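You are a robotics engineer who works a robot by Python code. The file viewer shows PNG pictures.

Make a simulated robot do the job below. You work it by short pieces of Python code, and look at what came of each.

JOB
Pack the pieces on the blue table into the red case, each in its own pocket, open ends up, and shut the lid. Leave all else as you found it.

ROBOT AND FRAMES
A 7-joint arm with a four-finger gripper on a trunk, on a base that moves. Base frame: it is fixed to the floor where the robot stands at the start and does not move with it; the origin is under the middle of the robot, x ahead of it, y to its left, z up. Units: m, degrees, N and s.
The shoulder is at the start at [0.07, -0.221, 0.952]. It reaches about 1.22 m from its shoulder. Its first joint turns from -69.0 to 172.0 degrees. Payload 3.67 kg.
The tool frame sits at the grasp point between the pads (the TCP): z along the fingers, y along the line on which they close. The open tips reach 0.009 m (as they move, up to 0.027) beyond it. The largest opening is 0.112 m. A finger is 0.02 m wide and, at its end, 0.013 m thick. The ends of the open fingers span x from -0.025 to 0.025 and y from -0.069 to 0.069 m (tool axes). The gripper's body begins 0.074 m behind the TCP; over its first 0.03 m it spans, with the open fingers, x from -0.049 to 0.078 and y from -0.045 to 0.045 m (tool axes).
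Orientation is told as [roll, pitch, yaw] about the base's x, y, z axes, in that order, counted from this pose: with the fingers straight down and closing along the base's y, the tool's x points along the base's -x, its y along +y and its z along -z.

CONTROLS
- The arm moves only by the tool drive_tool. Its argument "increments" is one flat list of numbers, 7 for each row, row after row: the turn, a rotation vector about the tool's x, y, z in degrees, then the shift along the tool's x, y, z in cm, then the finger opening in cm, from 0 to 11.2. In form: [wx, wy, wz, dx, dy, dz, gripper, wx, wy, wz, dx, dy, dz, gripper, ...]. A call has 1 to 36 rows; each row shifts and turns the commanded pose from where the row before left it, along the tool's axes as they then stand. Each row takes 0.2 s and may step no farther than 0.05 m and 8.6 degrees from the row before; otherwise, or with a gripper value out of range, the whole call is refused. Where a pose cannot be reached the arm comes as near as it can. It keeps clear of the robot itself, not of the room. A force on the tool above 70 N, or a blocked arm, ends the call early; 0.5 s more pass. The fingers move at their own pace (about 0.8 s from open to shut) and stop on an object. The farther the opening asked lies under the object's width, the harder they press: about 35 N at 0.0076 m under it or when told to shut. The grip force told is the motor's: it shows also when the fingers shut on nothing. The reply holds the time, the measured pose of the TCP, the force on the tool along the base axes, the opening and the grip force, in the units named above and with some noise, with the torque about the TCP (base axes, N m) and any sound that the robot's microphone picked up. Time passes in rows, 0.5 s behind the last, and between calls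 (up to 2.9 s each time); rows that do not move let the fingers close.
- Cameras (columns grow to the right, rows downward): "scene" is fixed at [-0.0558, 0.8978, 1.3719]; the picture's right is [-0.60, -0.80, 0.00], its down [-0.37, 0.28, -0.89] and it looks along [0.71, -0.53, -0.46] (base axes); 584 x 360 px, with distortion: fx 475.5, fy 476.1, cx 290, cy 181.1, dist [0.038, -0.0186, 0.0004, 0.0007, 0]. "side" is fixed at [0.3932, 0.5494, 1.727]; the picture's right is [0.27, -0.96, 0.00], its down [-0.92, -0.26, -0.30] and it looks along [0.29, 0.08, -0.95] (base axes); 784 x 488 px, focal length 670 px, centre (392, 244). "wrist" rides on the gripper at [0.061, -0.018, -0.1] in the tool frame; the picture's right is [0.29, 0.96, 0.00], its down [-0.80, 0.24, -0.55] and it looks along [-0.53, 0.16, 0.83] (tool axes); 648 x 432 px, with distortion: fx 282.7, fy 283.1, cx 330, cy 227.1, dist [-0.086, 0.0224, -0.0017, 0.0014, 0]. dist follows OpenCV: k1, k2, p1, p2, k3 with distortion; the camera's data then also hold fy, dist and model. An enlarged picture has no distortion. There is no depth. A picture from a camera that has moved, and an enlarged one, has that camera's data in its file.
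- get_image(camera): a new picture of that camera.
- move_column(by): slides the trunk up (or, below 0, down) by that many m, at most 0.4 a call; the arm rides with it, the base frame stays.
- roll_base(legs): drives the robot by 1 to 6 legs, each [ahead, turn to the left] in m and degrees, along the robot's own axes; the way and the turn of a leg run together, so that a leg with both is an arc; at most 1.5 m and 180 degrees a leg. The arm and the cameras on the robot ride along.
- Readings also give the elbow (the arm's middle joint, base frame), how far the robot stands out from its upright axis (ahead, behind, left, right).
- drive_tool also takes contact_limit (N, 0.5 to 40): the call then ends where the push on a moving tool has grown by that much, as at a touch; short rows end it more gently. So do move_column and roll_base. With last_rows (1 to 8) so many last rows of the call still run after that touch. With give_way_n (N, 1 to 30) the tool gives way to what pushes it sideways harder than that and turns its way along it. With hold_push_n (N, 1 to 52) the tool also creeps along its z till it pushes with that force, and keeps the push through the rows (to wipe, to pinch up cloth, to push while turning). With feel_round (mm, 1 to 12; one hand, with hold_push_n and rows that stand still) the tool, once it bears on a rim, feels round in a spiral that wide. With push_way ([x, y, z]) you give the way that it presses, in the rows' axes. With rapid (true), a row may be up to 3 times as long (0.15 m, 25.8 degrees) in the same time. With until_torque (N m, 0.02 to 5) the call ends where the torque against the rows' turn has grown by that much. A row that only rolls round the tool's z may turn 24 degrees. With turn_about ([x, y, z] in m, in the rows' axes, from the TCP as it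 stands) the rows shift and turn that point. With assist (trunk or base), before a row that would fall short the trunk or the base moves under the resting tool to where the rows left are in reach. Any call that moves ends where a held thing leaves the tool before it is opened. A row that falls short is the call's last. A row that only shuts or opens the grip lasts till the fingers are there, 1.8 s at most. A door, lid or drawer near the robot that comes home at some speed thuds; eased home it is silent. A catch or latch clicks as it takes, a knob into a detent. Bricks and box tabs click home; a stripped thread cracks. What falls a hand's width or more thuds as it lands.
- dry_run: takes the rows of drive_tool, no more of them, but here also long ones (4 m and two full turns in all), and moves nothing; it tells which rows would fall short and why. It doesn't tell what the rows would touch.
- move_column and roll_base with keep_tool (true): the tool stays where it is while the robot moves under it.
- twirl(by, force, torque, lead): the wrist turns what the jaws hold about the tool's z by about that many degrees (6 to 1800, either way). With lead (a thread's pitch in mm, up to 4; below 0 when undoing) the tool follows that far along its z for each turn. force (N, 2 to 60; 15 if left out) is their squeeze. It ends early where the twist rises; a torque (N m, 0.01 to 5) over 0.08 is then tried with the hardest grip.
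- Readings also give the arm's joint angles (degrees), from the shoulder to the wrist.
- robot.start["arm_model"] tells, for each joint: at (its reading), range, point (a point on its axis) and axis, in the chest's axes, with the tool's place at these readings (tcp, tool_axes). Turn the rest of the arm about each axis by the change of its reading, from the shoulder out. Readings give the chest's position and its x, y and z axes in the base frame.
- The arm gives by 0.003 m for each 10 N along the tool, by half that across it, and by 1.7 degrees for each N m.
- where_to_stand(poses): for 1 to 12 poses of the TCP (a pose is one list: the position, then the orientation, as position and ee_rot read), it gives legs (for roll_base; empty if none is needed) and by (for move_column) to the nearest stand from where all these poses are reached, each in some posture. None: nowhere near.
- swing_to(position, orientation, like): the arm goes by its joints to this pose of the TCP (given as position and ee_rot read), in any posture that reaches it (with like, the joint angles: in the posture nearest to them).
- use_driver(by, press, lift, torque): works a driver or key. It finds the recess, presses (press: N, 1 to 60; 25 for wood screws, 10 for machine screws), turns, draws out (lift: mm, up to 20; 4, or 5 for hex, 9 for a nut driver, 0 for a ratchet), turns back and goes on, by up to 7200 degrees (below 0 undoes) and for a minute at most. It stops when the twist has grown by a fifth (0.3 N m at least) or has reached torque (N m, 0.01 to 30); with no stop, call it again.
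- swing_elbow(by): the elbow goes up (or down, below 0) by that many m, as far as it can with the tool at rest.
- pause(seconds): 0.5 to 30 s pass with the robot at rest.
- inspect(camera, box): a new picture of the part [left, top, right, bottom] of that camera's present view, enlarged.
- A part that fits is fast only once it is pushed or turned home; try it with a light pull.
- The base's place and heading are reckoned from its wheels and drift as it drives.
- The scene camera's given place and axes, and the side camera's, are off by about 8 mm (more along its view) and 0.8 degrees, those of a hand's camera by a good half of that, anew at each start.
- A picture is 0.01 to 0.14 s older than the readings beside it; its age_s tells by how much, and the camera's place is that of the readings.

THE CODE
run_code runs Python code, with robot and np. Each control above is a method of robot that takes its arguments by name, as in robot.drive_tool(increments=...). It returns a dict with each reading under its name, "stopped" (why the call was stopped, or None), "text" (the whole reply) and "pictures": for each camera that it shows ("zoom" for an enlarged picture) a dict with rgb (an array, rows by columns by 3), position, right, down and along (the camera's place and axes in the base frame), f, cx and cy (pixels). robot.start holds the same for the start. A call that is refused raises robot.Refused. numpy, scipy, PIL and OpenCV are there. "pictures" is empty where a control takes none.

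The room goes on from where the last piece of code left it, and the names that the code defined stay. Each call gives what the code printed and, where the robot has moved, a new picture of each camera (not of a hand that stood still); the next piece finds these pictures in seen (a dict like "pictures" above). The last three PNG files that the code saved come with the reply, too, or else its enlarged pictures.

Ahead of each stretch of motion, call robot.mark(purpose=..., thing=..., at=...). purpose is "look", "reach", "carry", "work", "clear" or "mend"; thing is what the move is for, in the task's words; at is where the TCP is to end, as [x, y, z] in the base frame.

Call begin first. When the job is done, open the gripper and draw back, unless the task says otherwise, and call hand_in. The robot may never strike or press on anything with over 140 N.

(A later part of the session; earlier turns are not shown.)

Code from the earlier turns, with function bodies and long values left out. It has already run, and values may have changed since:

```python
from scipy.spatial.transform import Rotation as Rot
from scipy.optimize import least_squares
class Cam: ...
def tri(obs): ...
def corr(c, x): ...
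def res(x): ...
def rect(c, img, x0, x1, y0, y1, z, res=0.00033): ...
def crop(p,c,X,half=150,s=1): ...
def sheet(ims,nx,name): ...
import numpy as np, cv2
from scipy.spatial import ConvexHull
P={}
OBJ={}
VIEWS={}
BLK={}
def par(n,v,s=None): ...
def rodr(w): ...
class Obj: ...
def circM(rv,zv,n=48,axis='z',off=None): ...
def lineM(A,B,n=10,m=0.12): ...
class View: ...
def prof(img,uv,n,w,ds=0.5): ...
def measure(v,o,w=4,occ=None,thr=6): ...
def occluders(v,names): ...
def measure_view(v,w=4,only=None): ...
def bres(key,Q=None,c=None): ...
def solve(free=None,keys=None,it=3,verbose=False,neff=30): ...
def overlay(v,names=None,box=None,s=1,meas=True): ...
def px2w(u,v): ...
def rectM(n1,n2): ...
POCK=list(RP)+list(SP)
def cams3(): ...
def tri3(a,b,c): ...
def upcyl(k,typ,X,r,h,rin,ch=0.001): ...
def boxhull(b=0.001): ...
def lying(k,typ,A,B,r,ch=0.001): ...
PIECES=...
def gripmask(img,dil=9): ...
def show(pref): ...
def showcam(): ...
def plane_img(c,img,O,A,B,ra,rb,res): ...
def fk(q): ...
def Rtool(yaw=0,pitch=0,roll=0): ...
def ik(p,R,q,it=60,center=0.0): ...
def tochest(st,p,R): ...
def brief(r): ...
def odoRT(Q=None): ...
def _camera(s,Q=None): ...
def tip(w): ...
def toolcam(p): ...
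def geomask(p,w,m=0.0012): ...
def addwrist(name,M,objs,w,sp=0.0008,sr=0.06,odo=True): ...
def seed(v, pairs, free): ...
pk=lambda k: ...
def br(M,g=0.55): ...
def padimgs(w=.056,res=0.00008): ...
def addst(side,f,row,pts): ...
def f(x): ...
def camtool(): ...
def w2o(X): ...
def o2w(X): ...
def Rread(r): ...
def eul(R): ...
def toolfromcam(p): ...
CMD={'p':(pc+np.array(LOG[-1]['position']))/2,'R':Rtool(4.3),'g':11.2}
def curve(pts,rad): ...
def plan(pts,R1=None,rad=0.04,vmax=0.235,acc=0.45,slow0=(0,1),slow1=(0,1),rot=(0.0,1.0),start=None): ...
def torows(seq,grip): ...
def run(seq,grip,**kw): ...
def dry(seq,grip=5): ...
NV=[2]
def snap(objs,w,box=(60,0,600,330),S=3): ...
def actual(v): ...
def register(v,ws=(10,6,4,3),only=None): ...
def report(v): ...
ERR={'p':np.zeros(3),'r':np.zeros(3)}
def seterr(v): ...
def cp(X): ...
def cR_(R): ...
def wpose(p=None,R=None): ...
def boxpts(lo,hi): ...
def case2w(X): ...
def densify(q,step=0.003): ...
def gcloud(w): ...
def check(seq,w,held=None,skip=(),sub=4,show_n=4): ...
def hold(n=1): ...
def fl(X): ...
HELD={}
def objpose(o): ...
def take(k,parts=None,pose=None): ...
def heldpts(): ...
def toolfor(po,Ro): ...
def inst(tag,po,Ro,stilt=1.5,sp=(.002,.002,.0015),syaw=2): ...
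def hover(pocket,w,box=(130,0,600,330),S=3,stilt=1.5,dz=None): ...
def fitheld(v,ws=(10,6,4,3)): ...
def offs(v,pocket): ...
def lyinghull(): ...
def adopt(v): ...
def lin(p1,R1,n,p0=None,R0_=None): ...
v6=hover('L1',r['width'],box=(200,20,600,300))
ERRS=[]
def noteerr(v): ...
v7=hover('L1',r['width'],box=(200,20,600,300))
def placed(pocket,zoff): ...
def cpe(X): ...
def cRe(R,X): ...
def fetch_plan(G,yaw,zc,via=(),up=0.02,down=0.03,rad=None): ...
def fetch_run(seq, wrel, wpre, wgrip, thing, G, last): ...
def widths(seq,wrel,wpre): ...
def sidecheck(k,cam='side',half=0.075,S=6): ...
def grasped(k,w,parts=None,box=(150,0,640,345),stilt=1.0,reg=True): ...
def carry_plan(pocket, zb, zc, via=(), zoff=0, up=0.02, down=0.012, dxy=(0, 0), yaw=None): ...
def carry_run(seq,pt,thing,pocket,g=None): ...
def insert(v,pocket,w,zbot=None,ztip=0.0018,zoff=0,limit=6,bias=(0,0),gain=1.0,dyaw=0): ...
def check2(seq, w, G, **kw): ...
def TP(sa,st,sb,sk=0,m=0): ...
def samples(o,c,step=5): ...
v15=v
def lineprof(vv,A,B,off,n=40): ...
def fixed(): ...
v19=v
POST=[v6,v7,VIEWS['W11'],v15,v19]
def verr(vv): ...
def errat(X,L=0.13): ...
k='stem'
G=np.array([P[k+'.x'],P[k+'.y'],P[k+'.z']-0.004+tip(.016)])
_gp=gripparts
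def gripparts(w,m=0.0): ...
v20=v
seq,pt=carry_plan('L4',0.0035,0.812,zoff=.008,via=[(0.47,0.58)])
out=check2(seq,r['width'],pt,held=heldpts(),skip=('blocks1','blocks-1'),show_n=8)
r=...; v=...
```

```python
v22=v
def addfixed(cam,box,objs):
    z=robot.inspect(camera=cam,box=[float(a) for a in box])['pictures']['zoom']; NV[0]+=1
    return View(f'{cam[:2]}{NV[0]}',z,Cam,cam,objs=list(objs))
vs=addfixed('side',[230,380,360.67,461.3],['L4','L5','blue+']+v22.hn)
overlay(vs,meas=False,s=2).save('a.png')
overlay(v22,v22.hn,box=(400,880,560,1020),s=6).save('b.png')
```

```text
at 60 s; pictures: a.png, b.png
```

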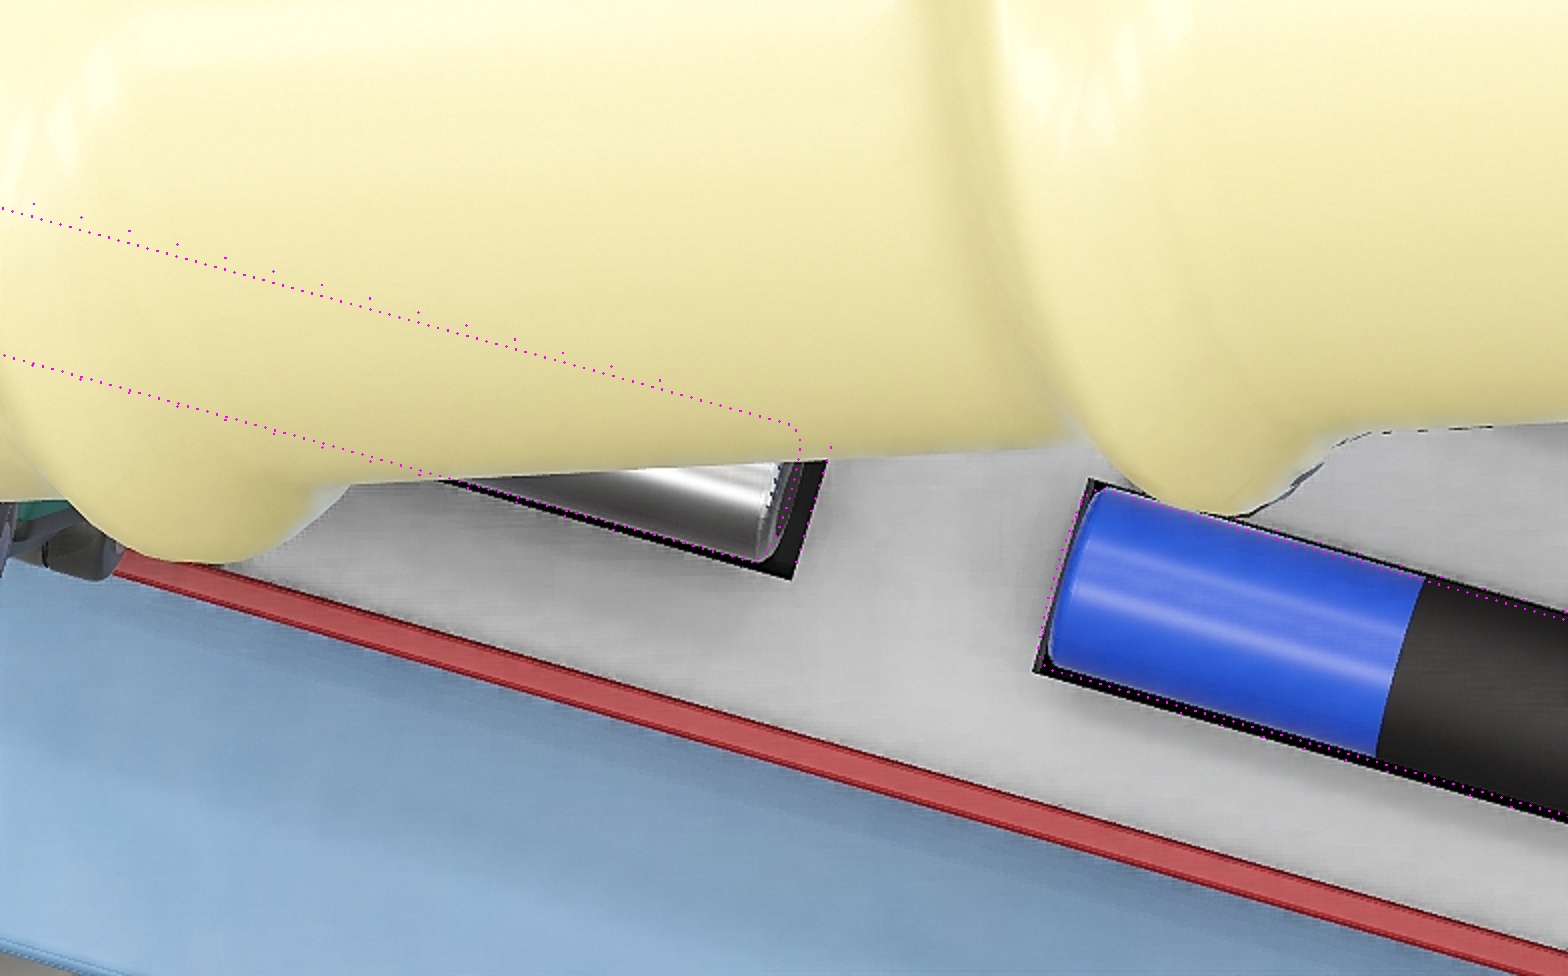

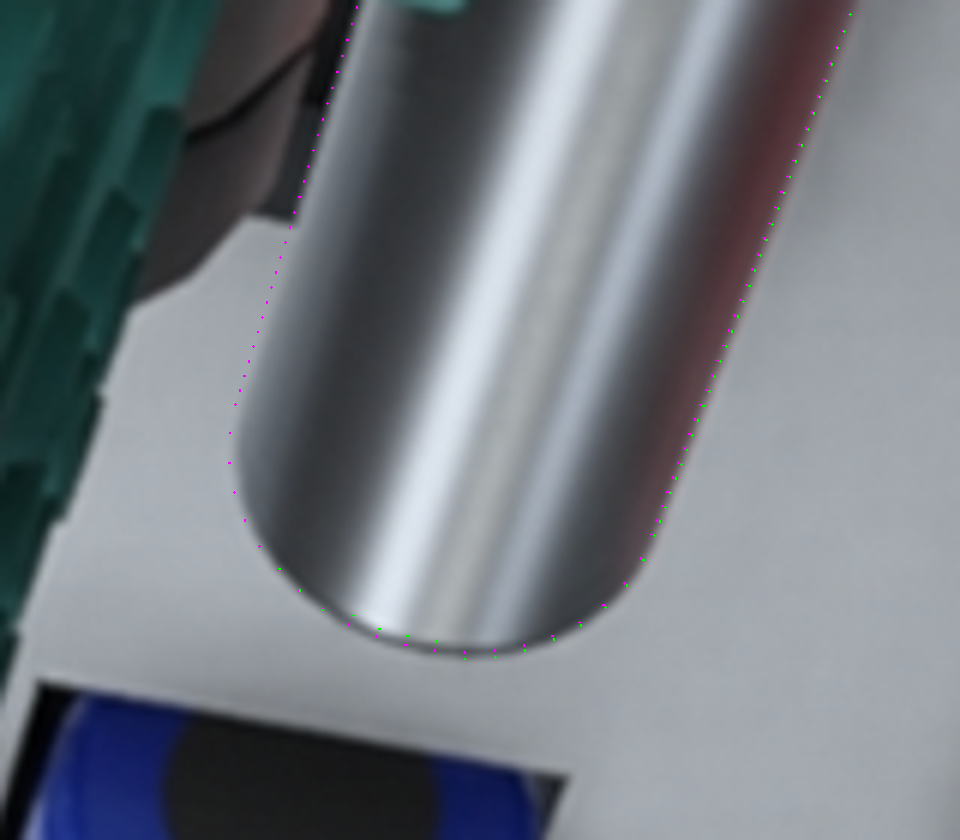

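```python
im=vs.img.astype(int); yel=((im[...,0]-im[...,2]>14)&(im[...,1]-im[...,2]>12)&(im[...,1]>140)).astype(np.uint8); yel=cv2.morphologyEx(yel,cv2.MORPH_OPEN,np.ones((5,5),np.uint8)); yel[:215]=1
vs.mask=1-cv2.dilate(yel,np.ones((9,9),np.uint8))
for w_ in (5,3,3):
    measure_view(vs,w_,only=v22.hn); measure_view(v22,3,only=v22.hn)
    ix,C=solve(free=lambda n:n.startswith(v22.hn[0]+'.'),keys=[k for k in BLK if k[1] in v22.hn],it=2)
offs(v22,'L4'); print(np.sqrt(np.diag(C))*1000)
p,R=actual(v22); po,Ro=objpose(OBJ[v22.hn[0]]); v22.ht,v22.hR=R.T@(po-p),R.T@Ro; print(v22.ht*1000)
overlay(vs,box=(330,200,450,310),s=8).save('a.png')
print([verr(x)[0][:3]*1000 for x in POST],verr(v22)[0][:3]*1000)
```

```text
piece-pocket mm [-0.6866  1.5684 11.7818] eul [-0.1366  0.0453  0.9013] case yaw 0.5285216911573508
[ 0.0393  0.1357  0.2279  0.5513  3.0096 17.4269]
[ 0.3711 -0.1963 20.8079]
[array([-0.8275, -1.0442,  0.1287]), array([-0.6828, -0.6144,  1.3331]), array([-0.8961, -0.483 , -0.0077]), array([-0.7717, -0.8244, -0.1644]), array([-1.6097, -0.9047,  0.6381])] [-1.4322  0.6166 -0.0084]
at 60 s; pictures: a.png
```

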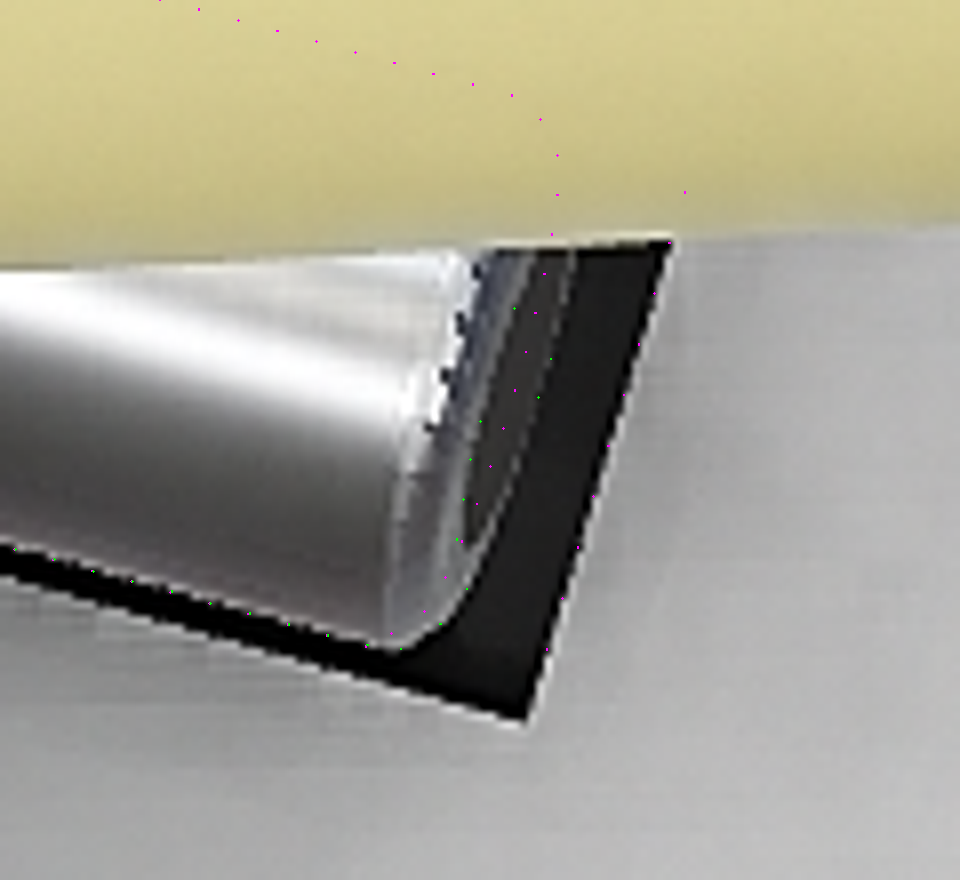

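```python
h=v22.hn[0]; P[h+'.y']-=0.00095; P[h+'.z']-=0.0003; P[h+'.ta']+=np.radians(0.25)
for w_ in (2,2,2):
    measure_view(vs,w_,only=v22.hn); measure_view(v22,3,only=v22.hn)
    ix,C=solve(free=lambda n:n.startswith(v22.hn[0]+'.'),keys=[k for k in BLK if k[1] in v22.hn],it=2)
offs(v22,'L4'); print(np.sqrt(np.diag(C))*1000)
p,R=actual(v22); po,Ro=objpose(OBJ[v22.hn[0]]); v22.ht,v22.hR=R.T@(po-p),R.T@Ro; print(v22.ht*1000)
sheet([overlay(vs,box=(330,200,450,310),s=6),overlay(v22,v22.hn,box=(420,900,540,1010),s=6)],2,'a.png')
```

```text
piece-pocket mm [-0.6651  0.8211 11.6377] eul [ 0.0035 -0.0023  0.9106] case yaw 0.5285216911573508
[ 0.0391  0.0697  0.2258  0.5505  2.9652 17.425 ]
[-0.3765 -0.188  20.9517]
at 60 s; pictures: a.png
```

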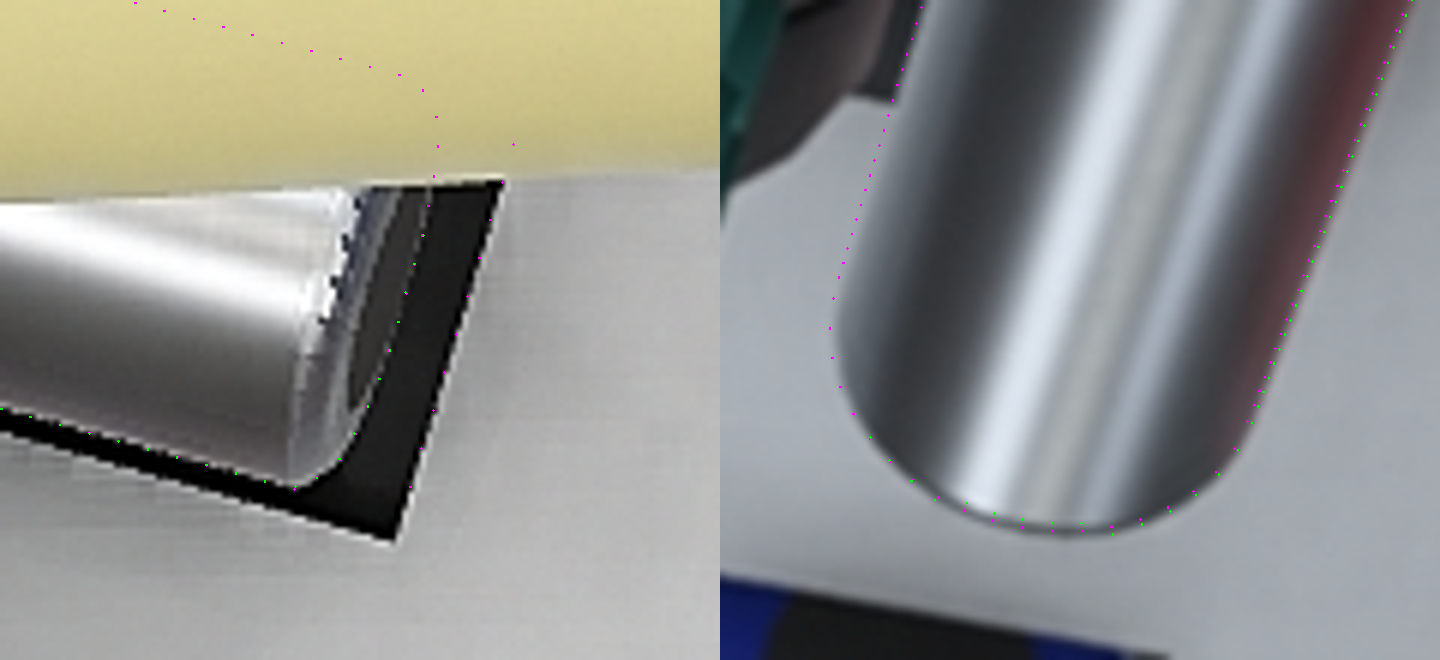

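```python
def drift(v,ky=0.7,kx=0.3):
    e,p=verr(v); E=[];W=[]
    for x in POST:
        a,q=verr(x); E.append(a[:3]); W.append(1/(1+(np.linalg.norm(q-p)/.15)**2))
    m=np.average(E,axis=0,weights=W); d=np.array([kx*(m[0]-e[0])-.00015,ky*(m[1]-e[1])]); print('hover err',e[:3]*1000,'post mean',m*1000,'drift',d*1000); return -d
r=insert(v22,'L4',r['width'],zoff=.008,bias=drift(v22),ztip=0.0008,dyaw=-0.38,limit=5)
v=hover('L4',r['width'],box=(130,0,600,345),stilt=.3); offs(v,'L4')
vs=addfixed('side',[230,380,360.67,461.3],['L4','L5','blue+']+v.hn)
sheet([overlay(vs,box=(300,170,460,330),s=5),overlay(v,box=(400,860,560,1020),s=5)],2,'a.png')
```

```text
hover err [-1.4322  0.6166 -0.0084] post mean [-0.8877 -0.7575  0.4584] drift [ 0.0134 -0.9619]
gap 3.64 shift [0.6509 0.1426] dz -5.6 bottom ends at -1.96
t 61.2 pos [0.4004, 0.7937, 0.7708] rot [0.0, 0.1, -89.4] F [-0.5, -0.6, 0.3] M [-0.02, 0.0, -0.04] w 0.0158 gf 20.7 stopped stopped in row 2: the force on the tool changed by as much as was asked; the commanded pose now lies on the row's line, as far along as the tool got
  rows 2 read-cmd mm [-1.5371  1.4691  1.2813] deg [-0.0217  0.0334 -0.0315] q [88.8, 2.4, 71.3, 104.6, 83.8, 72.1, 16.9] elbow [0.5025, 0.344, 1.1451]
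time: 61.2
position: [0.4004, 0.7937, 0.7708]
ee_rot: [0.0, 0.1, -89.4]
contact_force: [-0.5, -0.6, 0.3]
moment: [-0.02, 0.0, -0.04]
width: 0.0158
gripper_force: 20.7
joint angles: [88.8, 2.4, 71.3, 104.6, 83.8, 72.1, 16.9]
elbow: [0.5025, 0.344, 1.1451]
joints allow a turn about the tool's z of: [170.0, -190.0]
trunk travel left (down, up): [-0.614, 0.226]
robot x, y, heading: [-0.1011, 0.5144, 4.4]
stands out: [0.663, 0.28, 0.331, 0.301]
chest position: [-0.101, 0.5124, 1.1658]
chest axes: [[0.9973, 0.0737, -0.0001], [-0.0737, 0.9973, 0.0001], [0.0001, -0.0001, 1.0]]
stopped in row 2: the force on the tool changed by as much as was asked; the commanded pose now lies on the row's line, as far along as the tool got
W24 camread-cmd mm [-1.2015 -0.2008  1.3372] deg [-0.1576 -0.0219 -0.0287]
W24 world [0.4022 0.7808 0.7706] eul [  0.0825   0.0002 -89.5398] | act-cmd mm [-1.069  -0.7237  1.1079] deg [-0.1206 -0.0502  0.0403] n 394 med 0.12
held: t [-0.8895 -0.157  21.1934] was [-0.3765 -0.188  20.9517] drot [ 0.0011 -0.0175  0.0183] n 219 med 0.25 sd [0.0914 0.9415 0.4079 1.0952 4.5181 5.2357]
piece-pocket mm [ 0.3691 -0.9003  6.9126] eul [-0.0373  0.0195  0.3668] case yaw 0.5285216911573508
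at 61 s; pictures: scene, wrist, side, a.png
```

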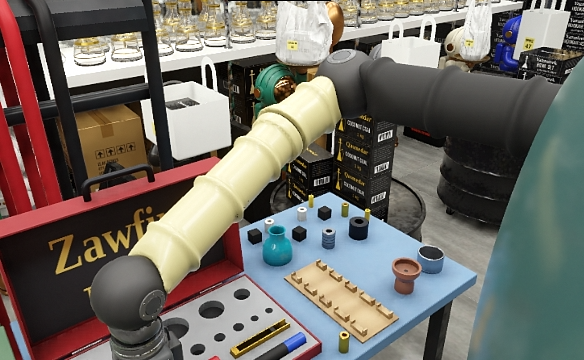

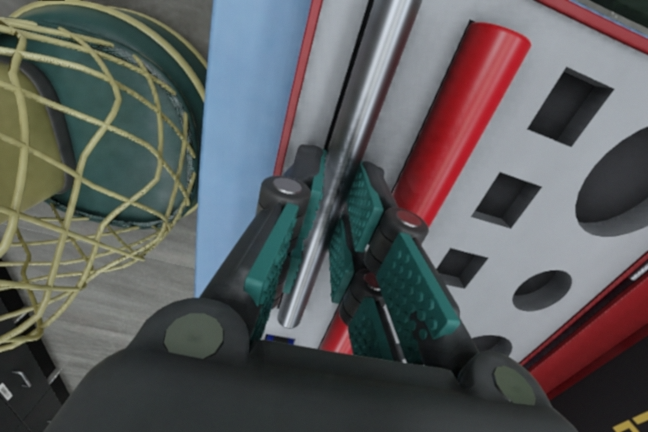

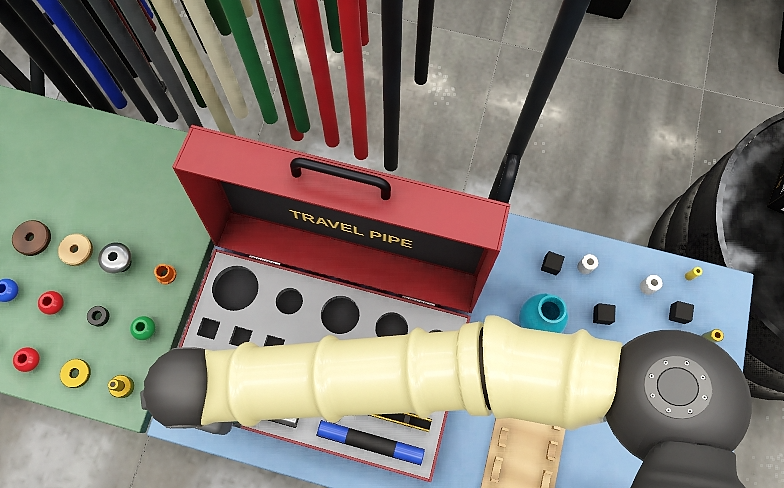

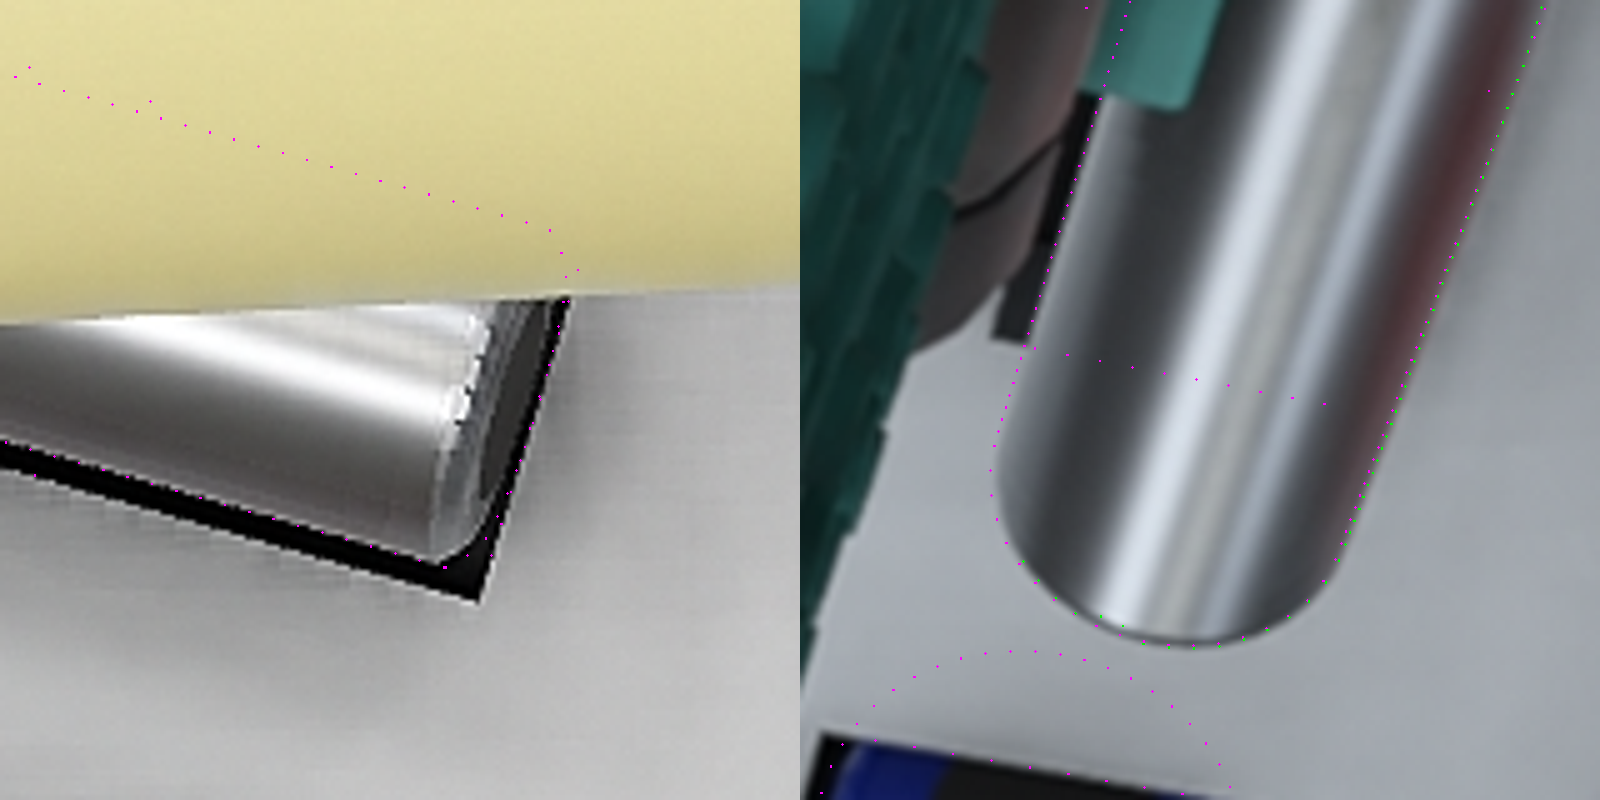

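```python
CMD['p'][2]+=0.0008; v.cmd=(CMD['p'].copy(),CMD['R'].copy()); v.ht,v.hR=v22.ht,v22.hR
adopt(v); noteerr(v); POST.append(v); noteerr(v22) if v22 not in ERRS else None
placed('L4',.008)
def reach_run(seq,wrel,wpre,thing,G,last):
    robot.mark(purpose='clear',thing=last,at=fl(seq[2][0]))
    r=run(hold(1),wrel)
    robot.mark(purpose='reach',thing=thing,at=fl(seq[-1][0]))
    r=run(seq,[wrel if s[2]<0.05 else wpre for s in seq])
    ERR['p'],ERR['r']=errat(G)
    return r
def atgrasp(k,w,tx=0,box=(100,0,640,345),parts=None):
    v=snap(POCK+PIECES,w,box); register(v,(14,8,5,3)); report(v); seterr(v); noteerr(v)
    p,R=actual(v); po,Ro=objpose(OBJ[k]); t=R.T@(po-p); print('piece in tool mm',t*1000,'wanted x',tx*1000,'yaw rel',eul(R)[2]+90-np.degrees(np.arctan2(Ro[1,0],Ro[0,0])),[(k_[1],len(BLK[k_][0])) for k_ in BLK if k_[0]==v.name])
    return v,t
YAW=-90+np.degrees(P['cyaw'])
k='y2'; G=np.array([P[k+'.x'],P[k+'.y'],P['zt']+P['yel.h']-0.013+tip(.013)])-Rtool(YAW)@[.015,0,0]
seq=fetch_plan(G,YAW,0.83); out=check2(seq,widths(seq,2.3,3.0),G,show_n=6); dry(seq)
if out[0][1][0]>0.0015:
    r=reach_run(seq,2.3,3.0,'first yellow piece',G,'steel tube')
    v,t=atgrasp(k,r['width'],.015); overlay(v).save('b.png')
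    vv=sidecheck('stem',half=.11); overlay(vv,meas=False,s=1.5).save('a.png')
```

```text
clearance mm: [('hand-wallN', 1.5, 0), ('hand-stem+', 3.1, 0), ('hand-foam', 3.5, 0), ('hand-red2+', 6.8, 0), ('hand-y2', 8.6, 20), ('hand-red1+', 9.1, 0)] rows 22
22 every row is in reach
at 61 s; pictures: scene, wrist, side
```

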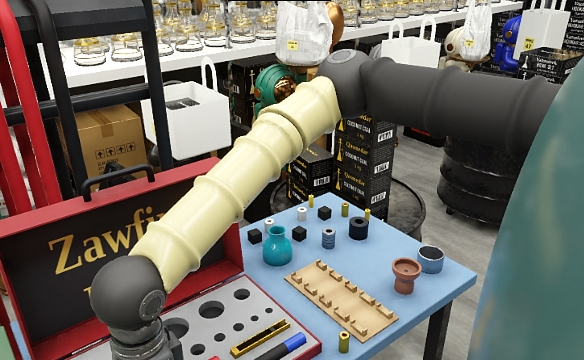

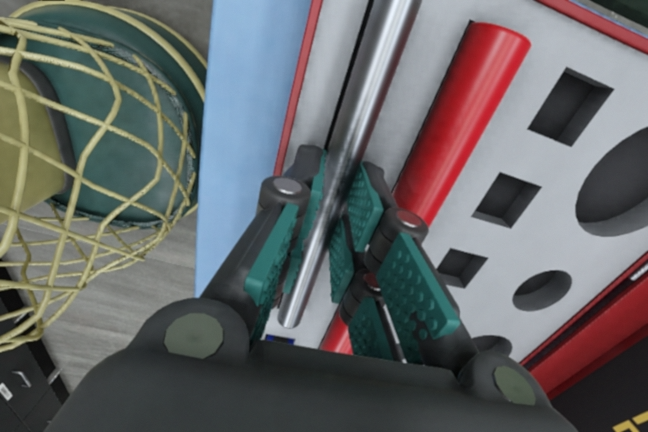

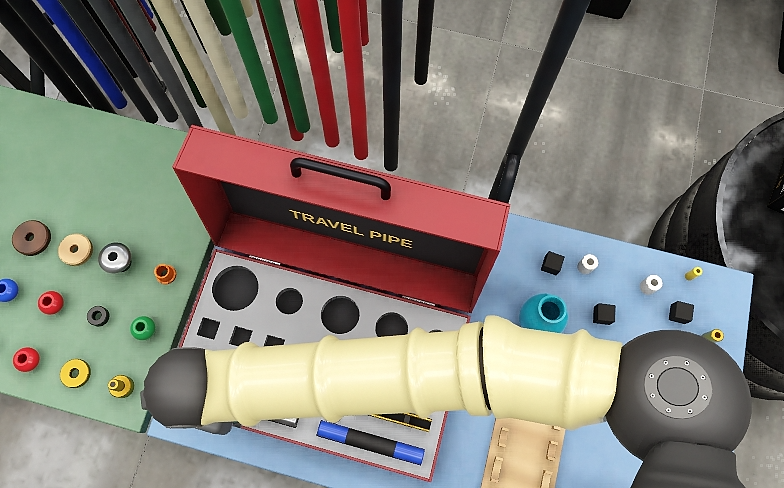

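```python
r=reach_run(seq,2.15,3.0,'first yellow piece',G,'steel tube')
v,t=atgrasp(k,r['width'],.015); overlay(v).save('b.png')
vv=sidecheck('stem',half=.11); overlay(vv,meas=False,s=1.5).save('a.png')
```

```text
t 61.7 pos [0.4006, 0.7935, 0.7711] rot [0.0, 0.0, -89.4] F [-0.8, 0.4, 2.2] M [0.0, 0.0, 0.02] w 0.021 gf 0.1 stopped None
  rows 1 read-cmd mm [-1.3371  1.2691  0.7813] deg [-0.1217  0.0324 -0.0316] q [88.8, 2.4, 71.3, 104.6, 83.9, 72.2, 16.9] elbow [0.5025, 0.344, 1.1451]
t 67.0 pos [0.6293, 0.111, 0.7649] rot [0.0, 0.2, -89.3] F [-0.1, 0.5, -0.5] M [0.02, 0.01, -0.01] w 0.0301 gf 0.1 stopped None
  rows 22 read-cmd mm [-1.7352 -1.7809 -0.3242] deg [ 0.0963  0.0074 -0.095 ] q [95.5, 65.0, 61.8, 100.8, 87.9, 66.7, -50.8] elbow [0.268, -0.1435, 1.1787]
W26 camread-cmd mm [-0.4408 -1.9093 -0.2433] deg [-0.0751 -0.0291 -0.1031]
W26 world [0.6279 0.099  0.7656] eul [  0.0719   0.0224 -89.4878] | act-cmd mm [-1.9119 -2.2733  0.358 ] deg [-0.0804 -0.0668 -0.0712] n 596 med 0.32
piece in tool mm [16.4373 -0.0805 47.1364] wanted x 15.0 yaw rel 0.5121516800598158 [('y1', 15), ('y2', 111), ('b1', 141), ('blk', 137), ('c3', 192)]
at 67 s; pictures: scene, wrist, side, b.png, a.png
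```

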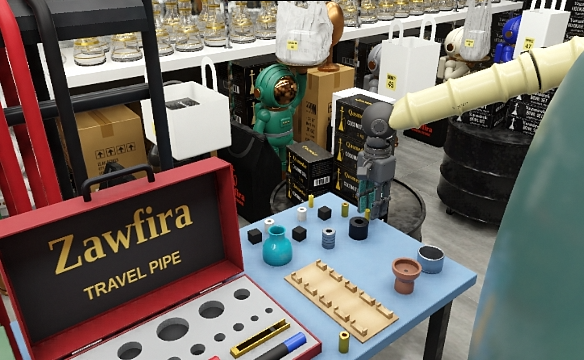

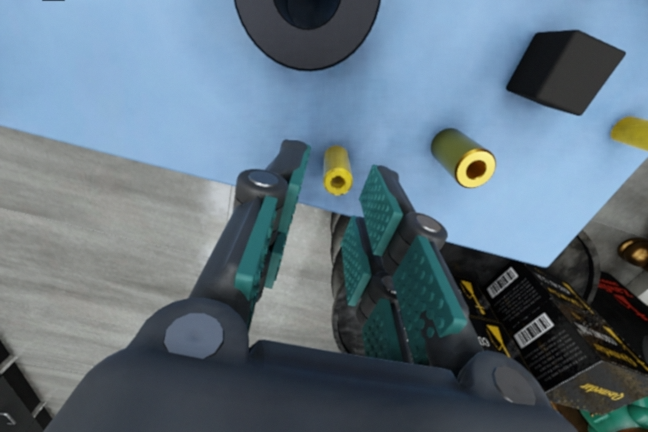

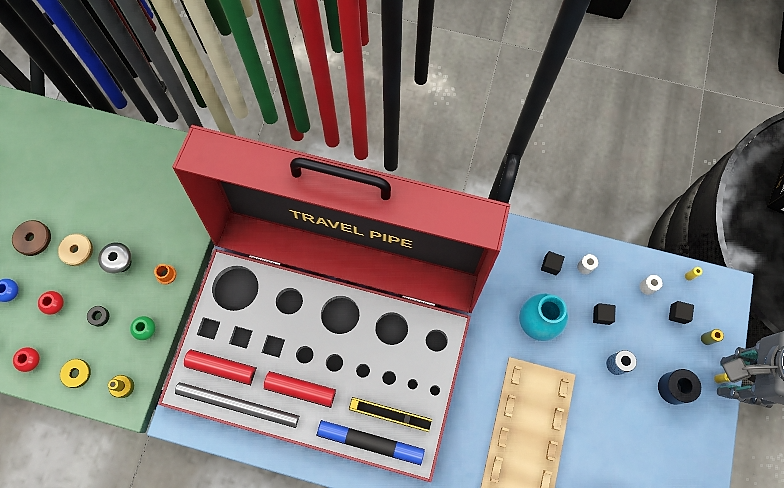

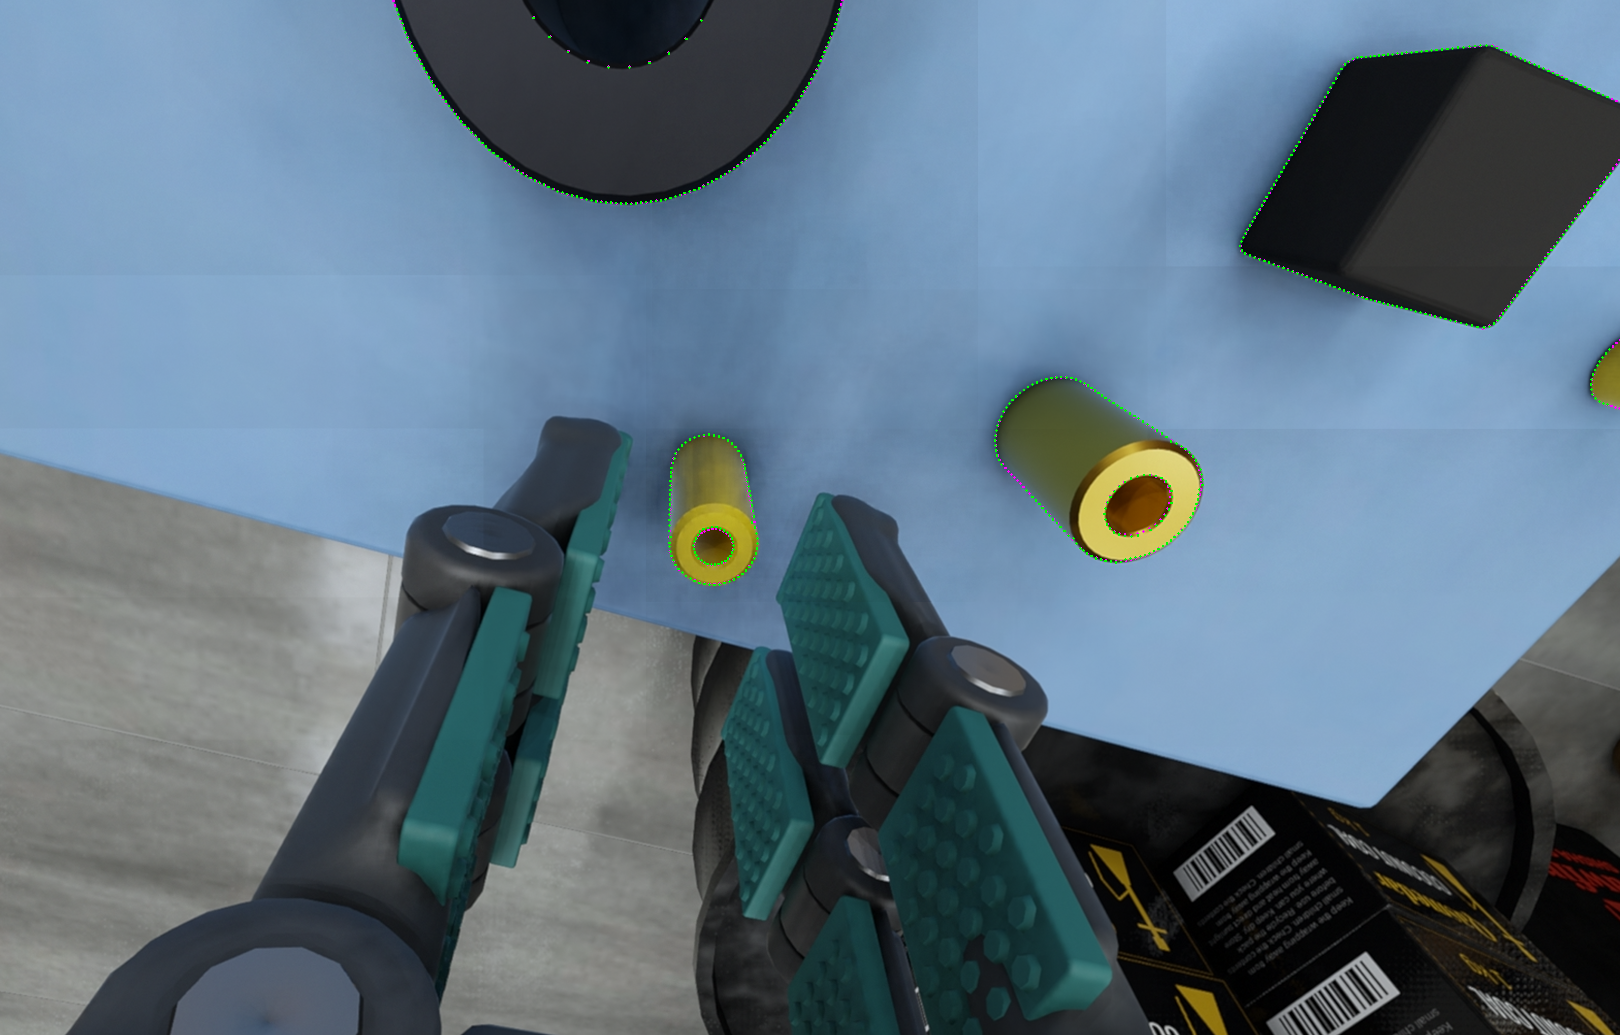

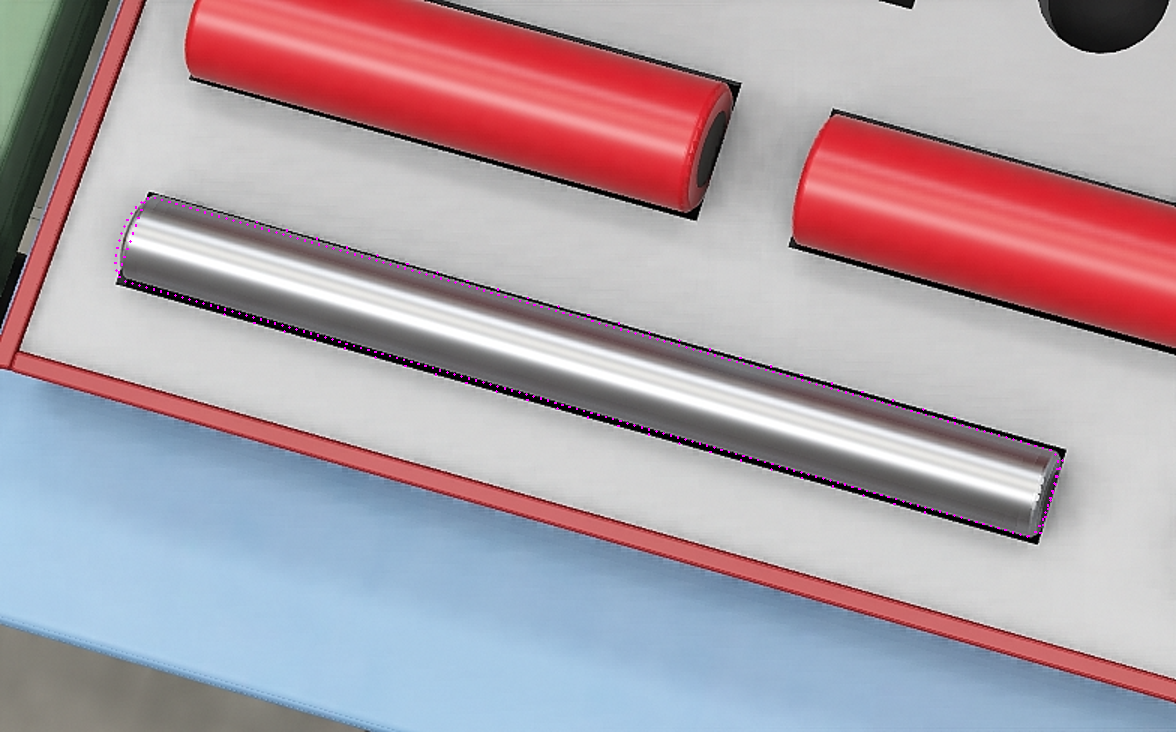

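```python
def gsolve():
    keep=[k for k in BLK if '@' not in k[1] and k[0] in VIEWS]
    return solve(keys=keep,it=2)
vpre=v; gsolve(); measure_view(v,3); gsolve(); seterr(v); show(['yel','brass','cube','blk','zt','zf'])
def close_measure(k,g,vpre,parts=None,stilt=1.5,box=(200,60,480,300)):
    parts=parts or [k]
    r=run(hold(1),g)
    v=snap(POCK+PIECES,r['width'],box,S=4); others=[q for q in v.objs if q not in parts]
    # the hand has not moved: same pose as in the view before
    p0,R0_=actual(vpre)
    def f(x):
        for n,a in zip(v.on,x): P[n]=a
        p,R=actual(v); return np.r_[p-p0,.2*Rot.from_matrix(R@R0_.T).as_rotvec()]
    s=least_squares(f,np.zeros(6),x_scale=.001); f(s.x)
    take(k,parts,(p0,R0_)); v.hn=inst(f'{k}@{v.name}',p0+R0_@HELD['t'],R0_@HELD['R'],stilt,(.002,.002,.0004)); v.objs=others+v.hn
    fitheld(v); HELD['t'],HELD['R']=v.ht,v.hR
    print('axis in tool',HELD['R'][:,2]); return r,v
r,v=close_measure('y2',0.8,vpre); overlay(v,v.hn,s=1.3).save('a.png')
```

```text
yel {'r': 6.57, 'h': 33.76, 'ri': 2.91} []
brass {'r': 9.1, 'h': 35.97, 'ri': 4.5} []
cube {'a': 12.88, 'h': 26.04} []
blk {'x': 596.86, 'y': 177.91, 'r': 23.43, 'h': 40.0, 'ri': 10.99} [('S0', 183, 0.17), ('C0', 122, 0.15), ('W1', 62, 0.25), ('W26', 136, 0.22)]
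zt {'zt': 718.53} []
zf {'zf': 742.65} []
t 68.1 pos [0.6296, 0.1115, 0.7652] rot [0.0, 0.4, -89.4] F [-0.1, 0.7, 1.5] M [0.06, 0.01, 0.03] w 0.0133 gf 19.5 stopped None
  rows 1 read-cmd mm [-1.4352 -1.2809 -0.0242] deg [ 0.2963  0.0097 -0.195 ] q [95.5, 65.0, 61.8, 100.7, 88.1, 66.7, -51.0] elbow [0.268, -0.1435, 1.1787]
W28 camread-cmd mm [-1.7087 -0.1352  0.3781] deg [ 0.0826  0.0069 -0.1081]
in hand mm [16.6243  0.0474 46.9411]
W28 world [0.6278 0.0997 0.7655] eul [  0.04     0.0312 -89.4799] | act-cmd mm [-1.4009 -2.0387  0.2359] deg [-0.072  -0.0348 -0.0756] n 46 med 0.15
held: t [15.9129  0.0435 46.7328] was [16.6243  0.0474 46.9411] drot [ 0.2299 -0.9368  0.2029] n 46 med 0.15 sd [ 0.0738  0.1073  0.3705 33.3318  2.2238  2.7944]
axis in tool [ 0.0169  0.0047 -0.9998]
at 68 s; pictures: scene, wrist, side, a.png
```

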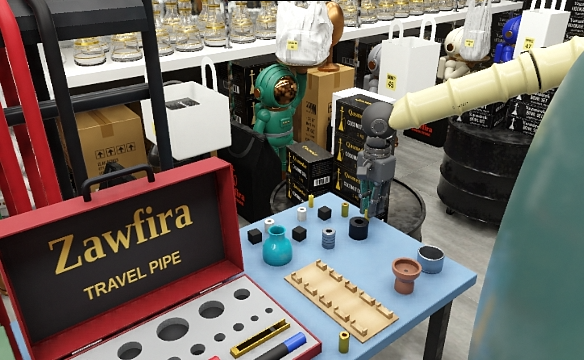

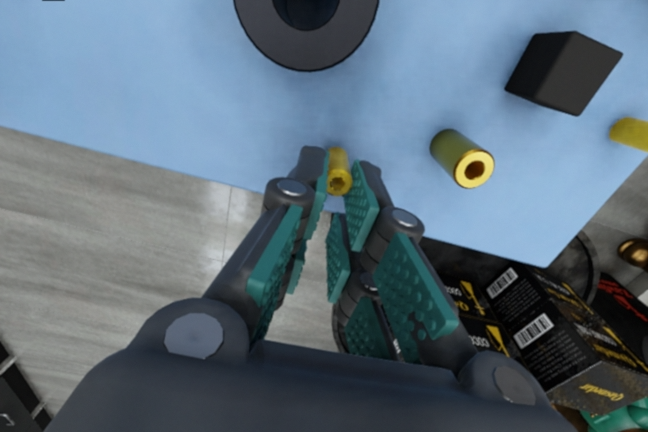

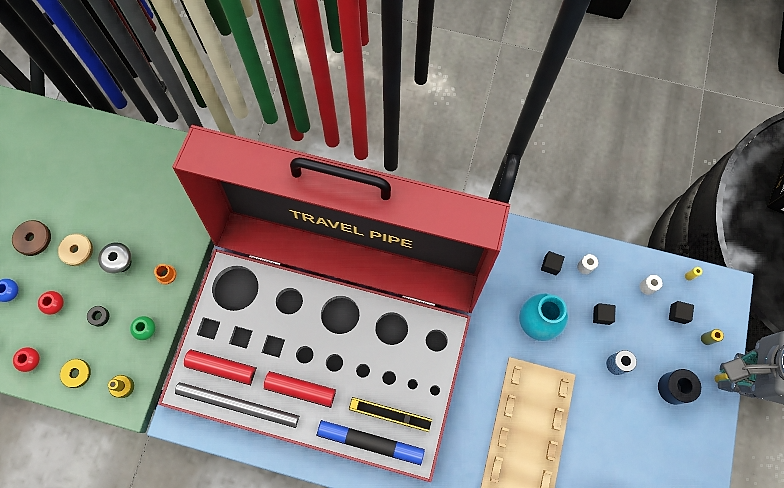

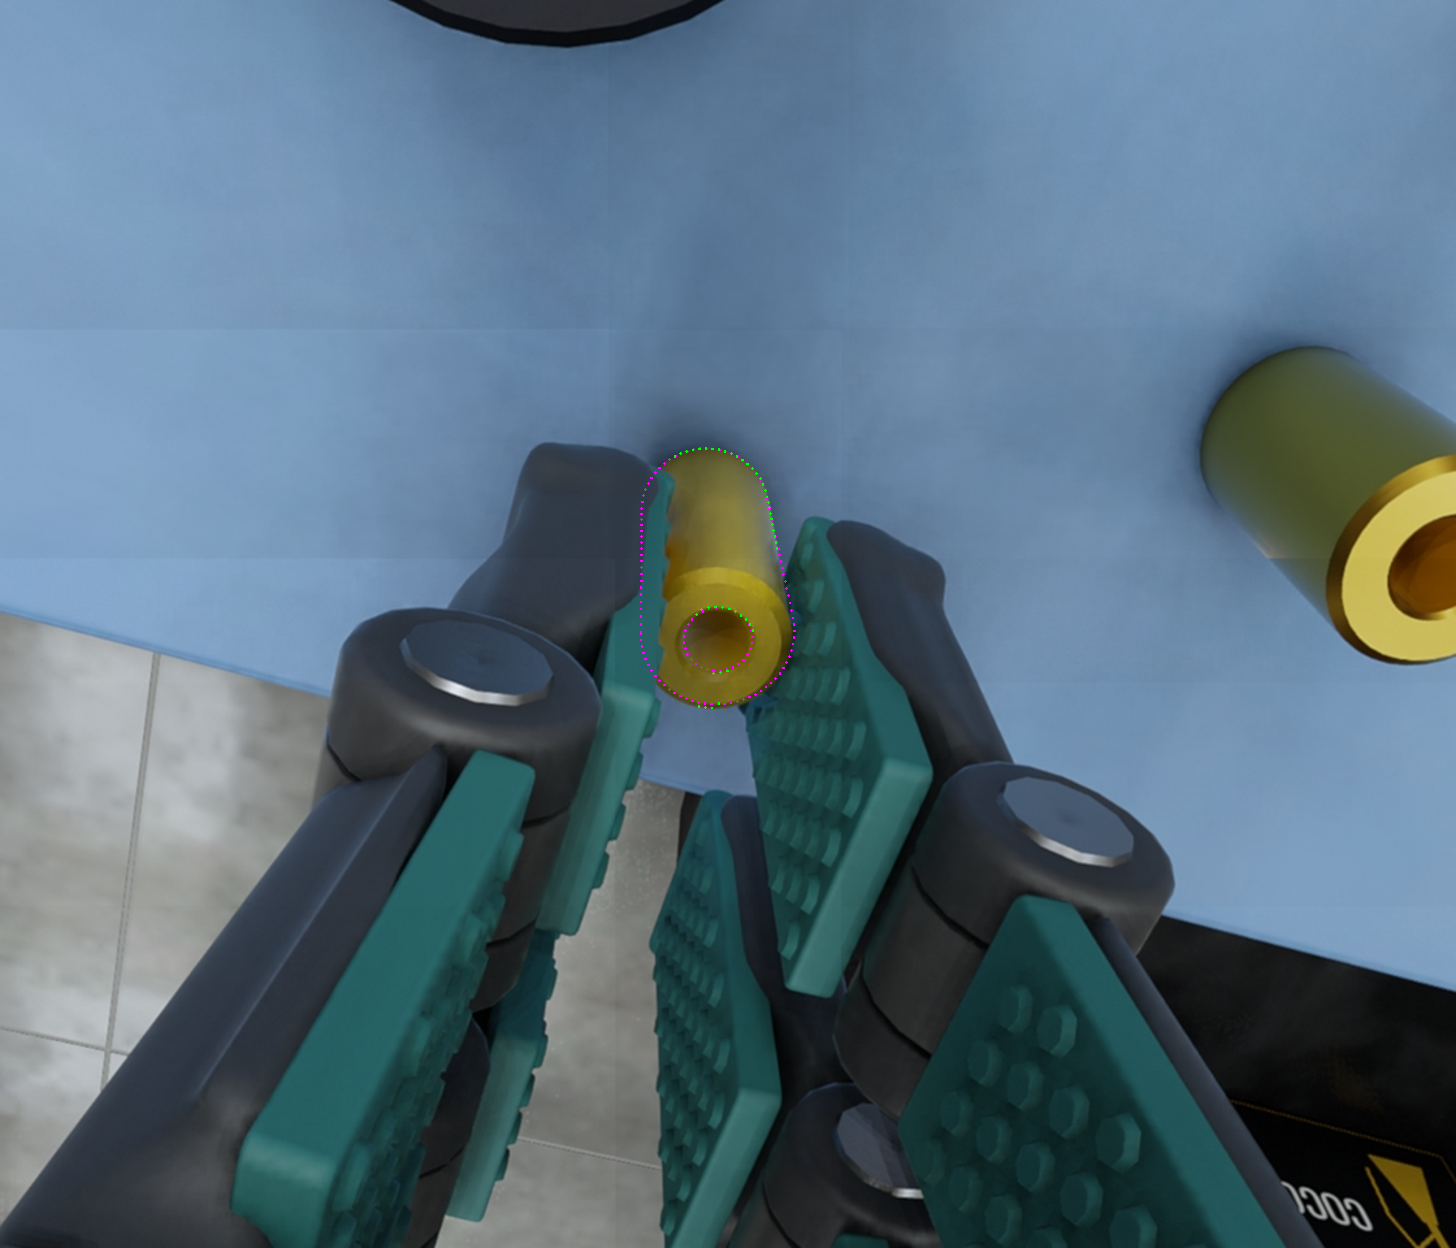

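```python
def leftmask(p,w,m=0.0004):
    c=toolcam(p); H,W=p['rgb'].shape[:2]; M=np.ones((H,W),np.uint8)
    for i,q in enumerate(gripparts(w,m)):
        if i in (7,10): continue
        z=(q-c.t)@c.R[:,2]; q=q+np.maximum(0.004-z,0)[:,None]*c.R[:,2]
        uv=c.proj(q); cv2.fillConvexPoly(M,np.clip(uv[ConvexHull(uv).vertices],-30000,30000).astype(np.int32),0)
    return M
_measure=measure
def measure(v,o,w=4,occ=None,thr=6):
    if '@' in o.name and v.cam=='wrist':
        if not hasattr(v,'hmask'): v.hmask=leftmask(v.p,v.w)
        m=v.mask; v.mask=v.hmask
        try: _measure(v,o,w,occ,thr)
        finally: v.mask=m
        if (v.name,o.name) in BLK:
            M,pm,n,tag=BLK[(v.name,o.name)]; p,R=actual(v); q=(o.world(M)-p)@R; i=np.clip(np.round(pm).astype(int),0,np.array(m.shape[::-1])-1)
            ok=(q[:,1]<v.w/2-0.0005)|(m[i[:,1],i[:,0]]>0)
            BLK[(v.name,o.name)]=(M[ok],pm[ok],n[ok],tag[ok])
    else: _measure(v,o,w,occ,thr)
fitheld(v,(3,3)); HELD['t'],HELD['R']=v.ht,v.hR; print(HELD['R'][:,2])
seq,pt=carry_plan('R5',0.003,0.828,yaw=YAW); out=check2(seq,r['width'],pt,held=heldpts(),skip=('table',),show_n=6)
def hover(pocket,w,box=(150,0,620,330),S=3,stilt=1.5,sz=.0005):
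    v=snap(POCK+PIECES,w,box,S)
    def setheld():
        p,R=actual(v); return inst(f"{HELD['k']}@{v.name}",p+R@HELD['t'],R@HELD['R'],stilt,(.002,.002,sz))
    hn=setheld(); v.objs=POCK+PIECES+hn; v.hn=hn
    for w_ in (14,8,5,3):
        measure_view(v,w_,only=POCK); solve(free=lambda n:n.startswith(v.own+'.'),keys=[k for k in BLK if k[0]==v.name and k[1] in POCK],it=2); setheld()
    fitheld(v,(6,4,3)); return v
def pics(v,name='a.png',box=(480,330,960,760)):
    l,t=v.p['cx']/3-330,v.p['cy']/3-227.1
    b=np.array([250,110,420,260])*3+np.array([l,t,l,t])*3
    sheet([overlay(v,s=.6).crop((0,0,900,900)),overlay(v,box=b,s=1.7)],2,name)
if out[0][1][0]>0.002:
    r=carry_run(seq,pt,'first yellow piece to its pocket','R5')
    v=hover('R5',r['width']); offs(v,'R5'); pics(v)
```

```text
W28 world [0.6278 0.0997 0.7655] eul [  0.04     0.0312 -89.4799] | act-cmd mm [-1.4009 -2.0387  0.2359] deg [-0.072  -0.0348 -0.0756] n 76 med 0.17
held: t [15.8318  0.1151 47.0609] was [15.9129  0.0435 46.7328] drot [-0.4004  0.0703 -0.1415] n 76 med 0.17 sd [ 0.0763  0.1009  0.3308 33.2821  2.4998  2.5755]
[ 0.0157 -0.0023 -0.9999]
clearance mm: [('held-foam', 2.9, 15), ('held-blk', 19.9, 3)] rows 16
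t 71.8 pos [0.4956, 0.5436, 0.7942] rot [0.0, 0.3, -89.4] F [-0.9, 0.3, 0.6] M [-0.01, 0.03, 0.03] w 0.0133 gf 19.4 stopped None
  rows 16 read-cmd mm [-2.2335 -0.2678  1.3946] deg [ 0.2068  0.0148 -0.186 ] q [93.1, 30.9, 67.6, 116.7, 82.8, 70.1, 0.1] elbow [0.4617, 0.0947, 1.1799]
W29 camread-cmd mm [-1.1838 -0.9755  0.6334] deg [ 0.0604  0.007  -0.0875]
W29 world [0.4951 0.5326 0.7936] eul [  0.0337   0.1353 -89.5037] | act-cmd mm [-2.3982 -0.7371  0.7655] deg [ 0.0425 -0.0209 -0.0904] n 260 med 0.12
held: t [16.0062  0.0798 46.8967] was [15.8318  0.1151 47.0609] drot [-0.2351  0.1542  0.2339] n 67 med 0.19 sd [ 0.1029  0.1295  0.4128 34.5896  3.2002  3.066 ]
piece-pocket mm [-1.2895  0.1177  4.0631] eul [-0.6032 -0.4052 -0.323 ] case yaw 0.5884232121325411
at 72 s; pictures: scene, wrist, side, a.png
```

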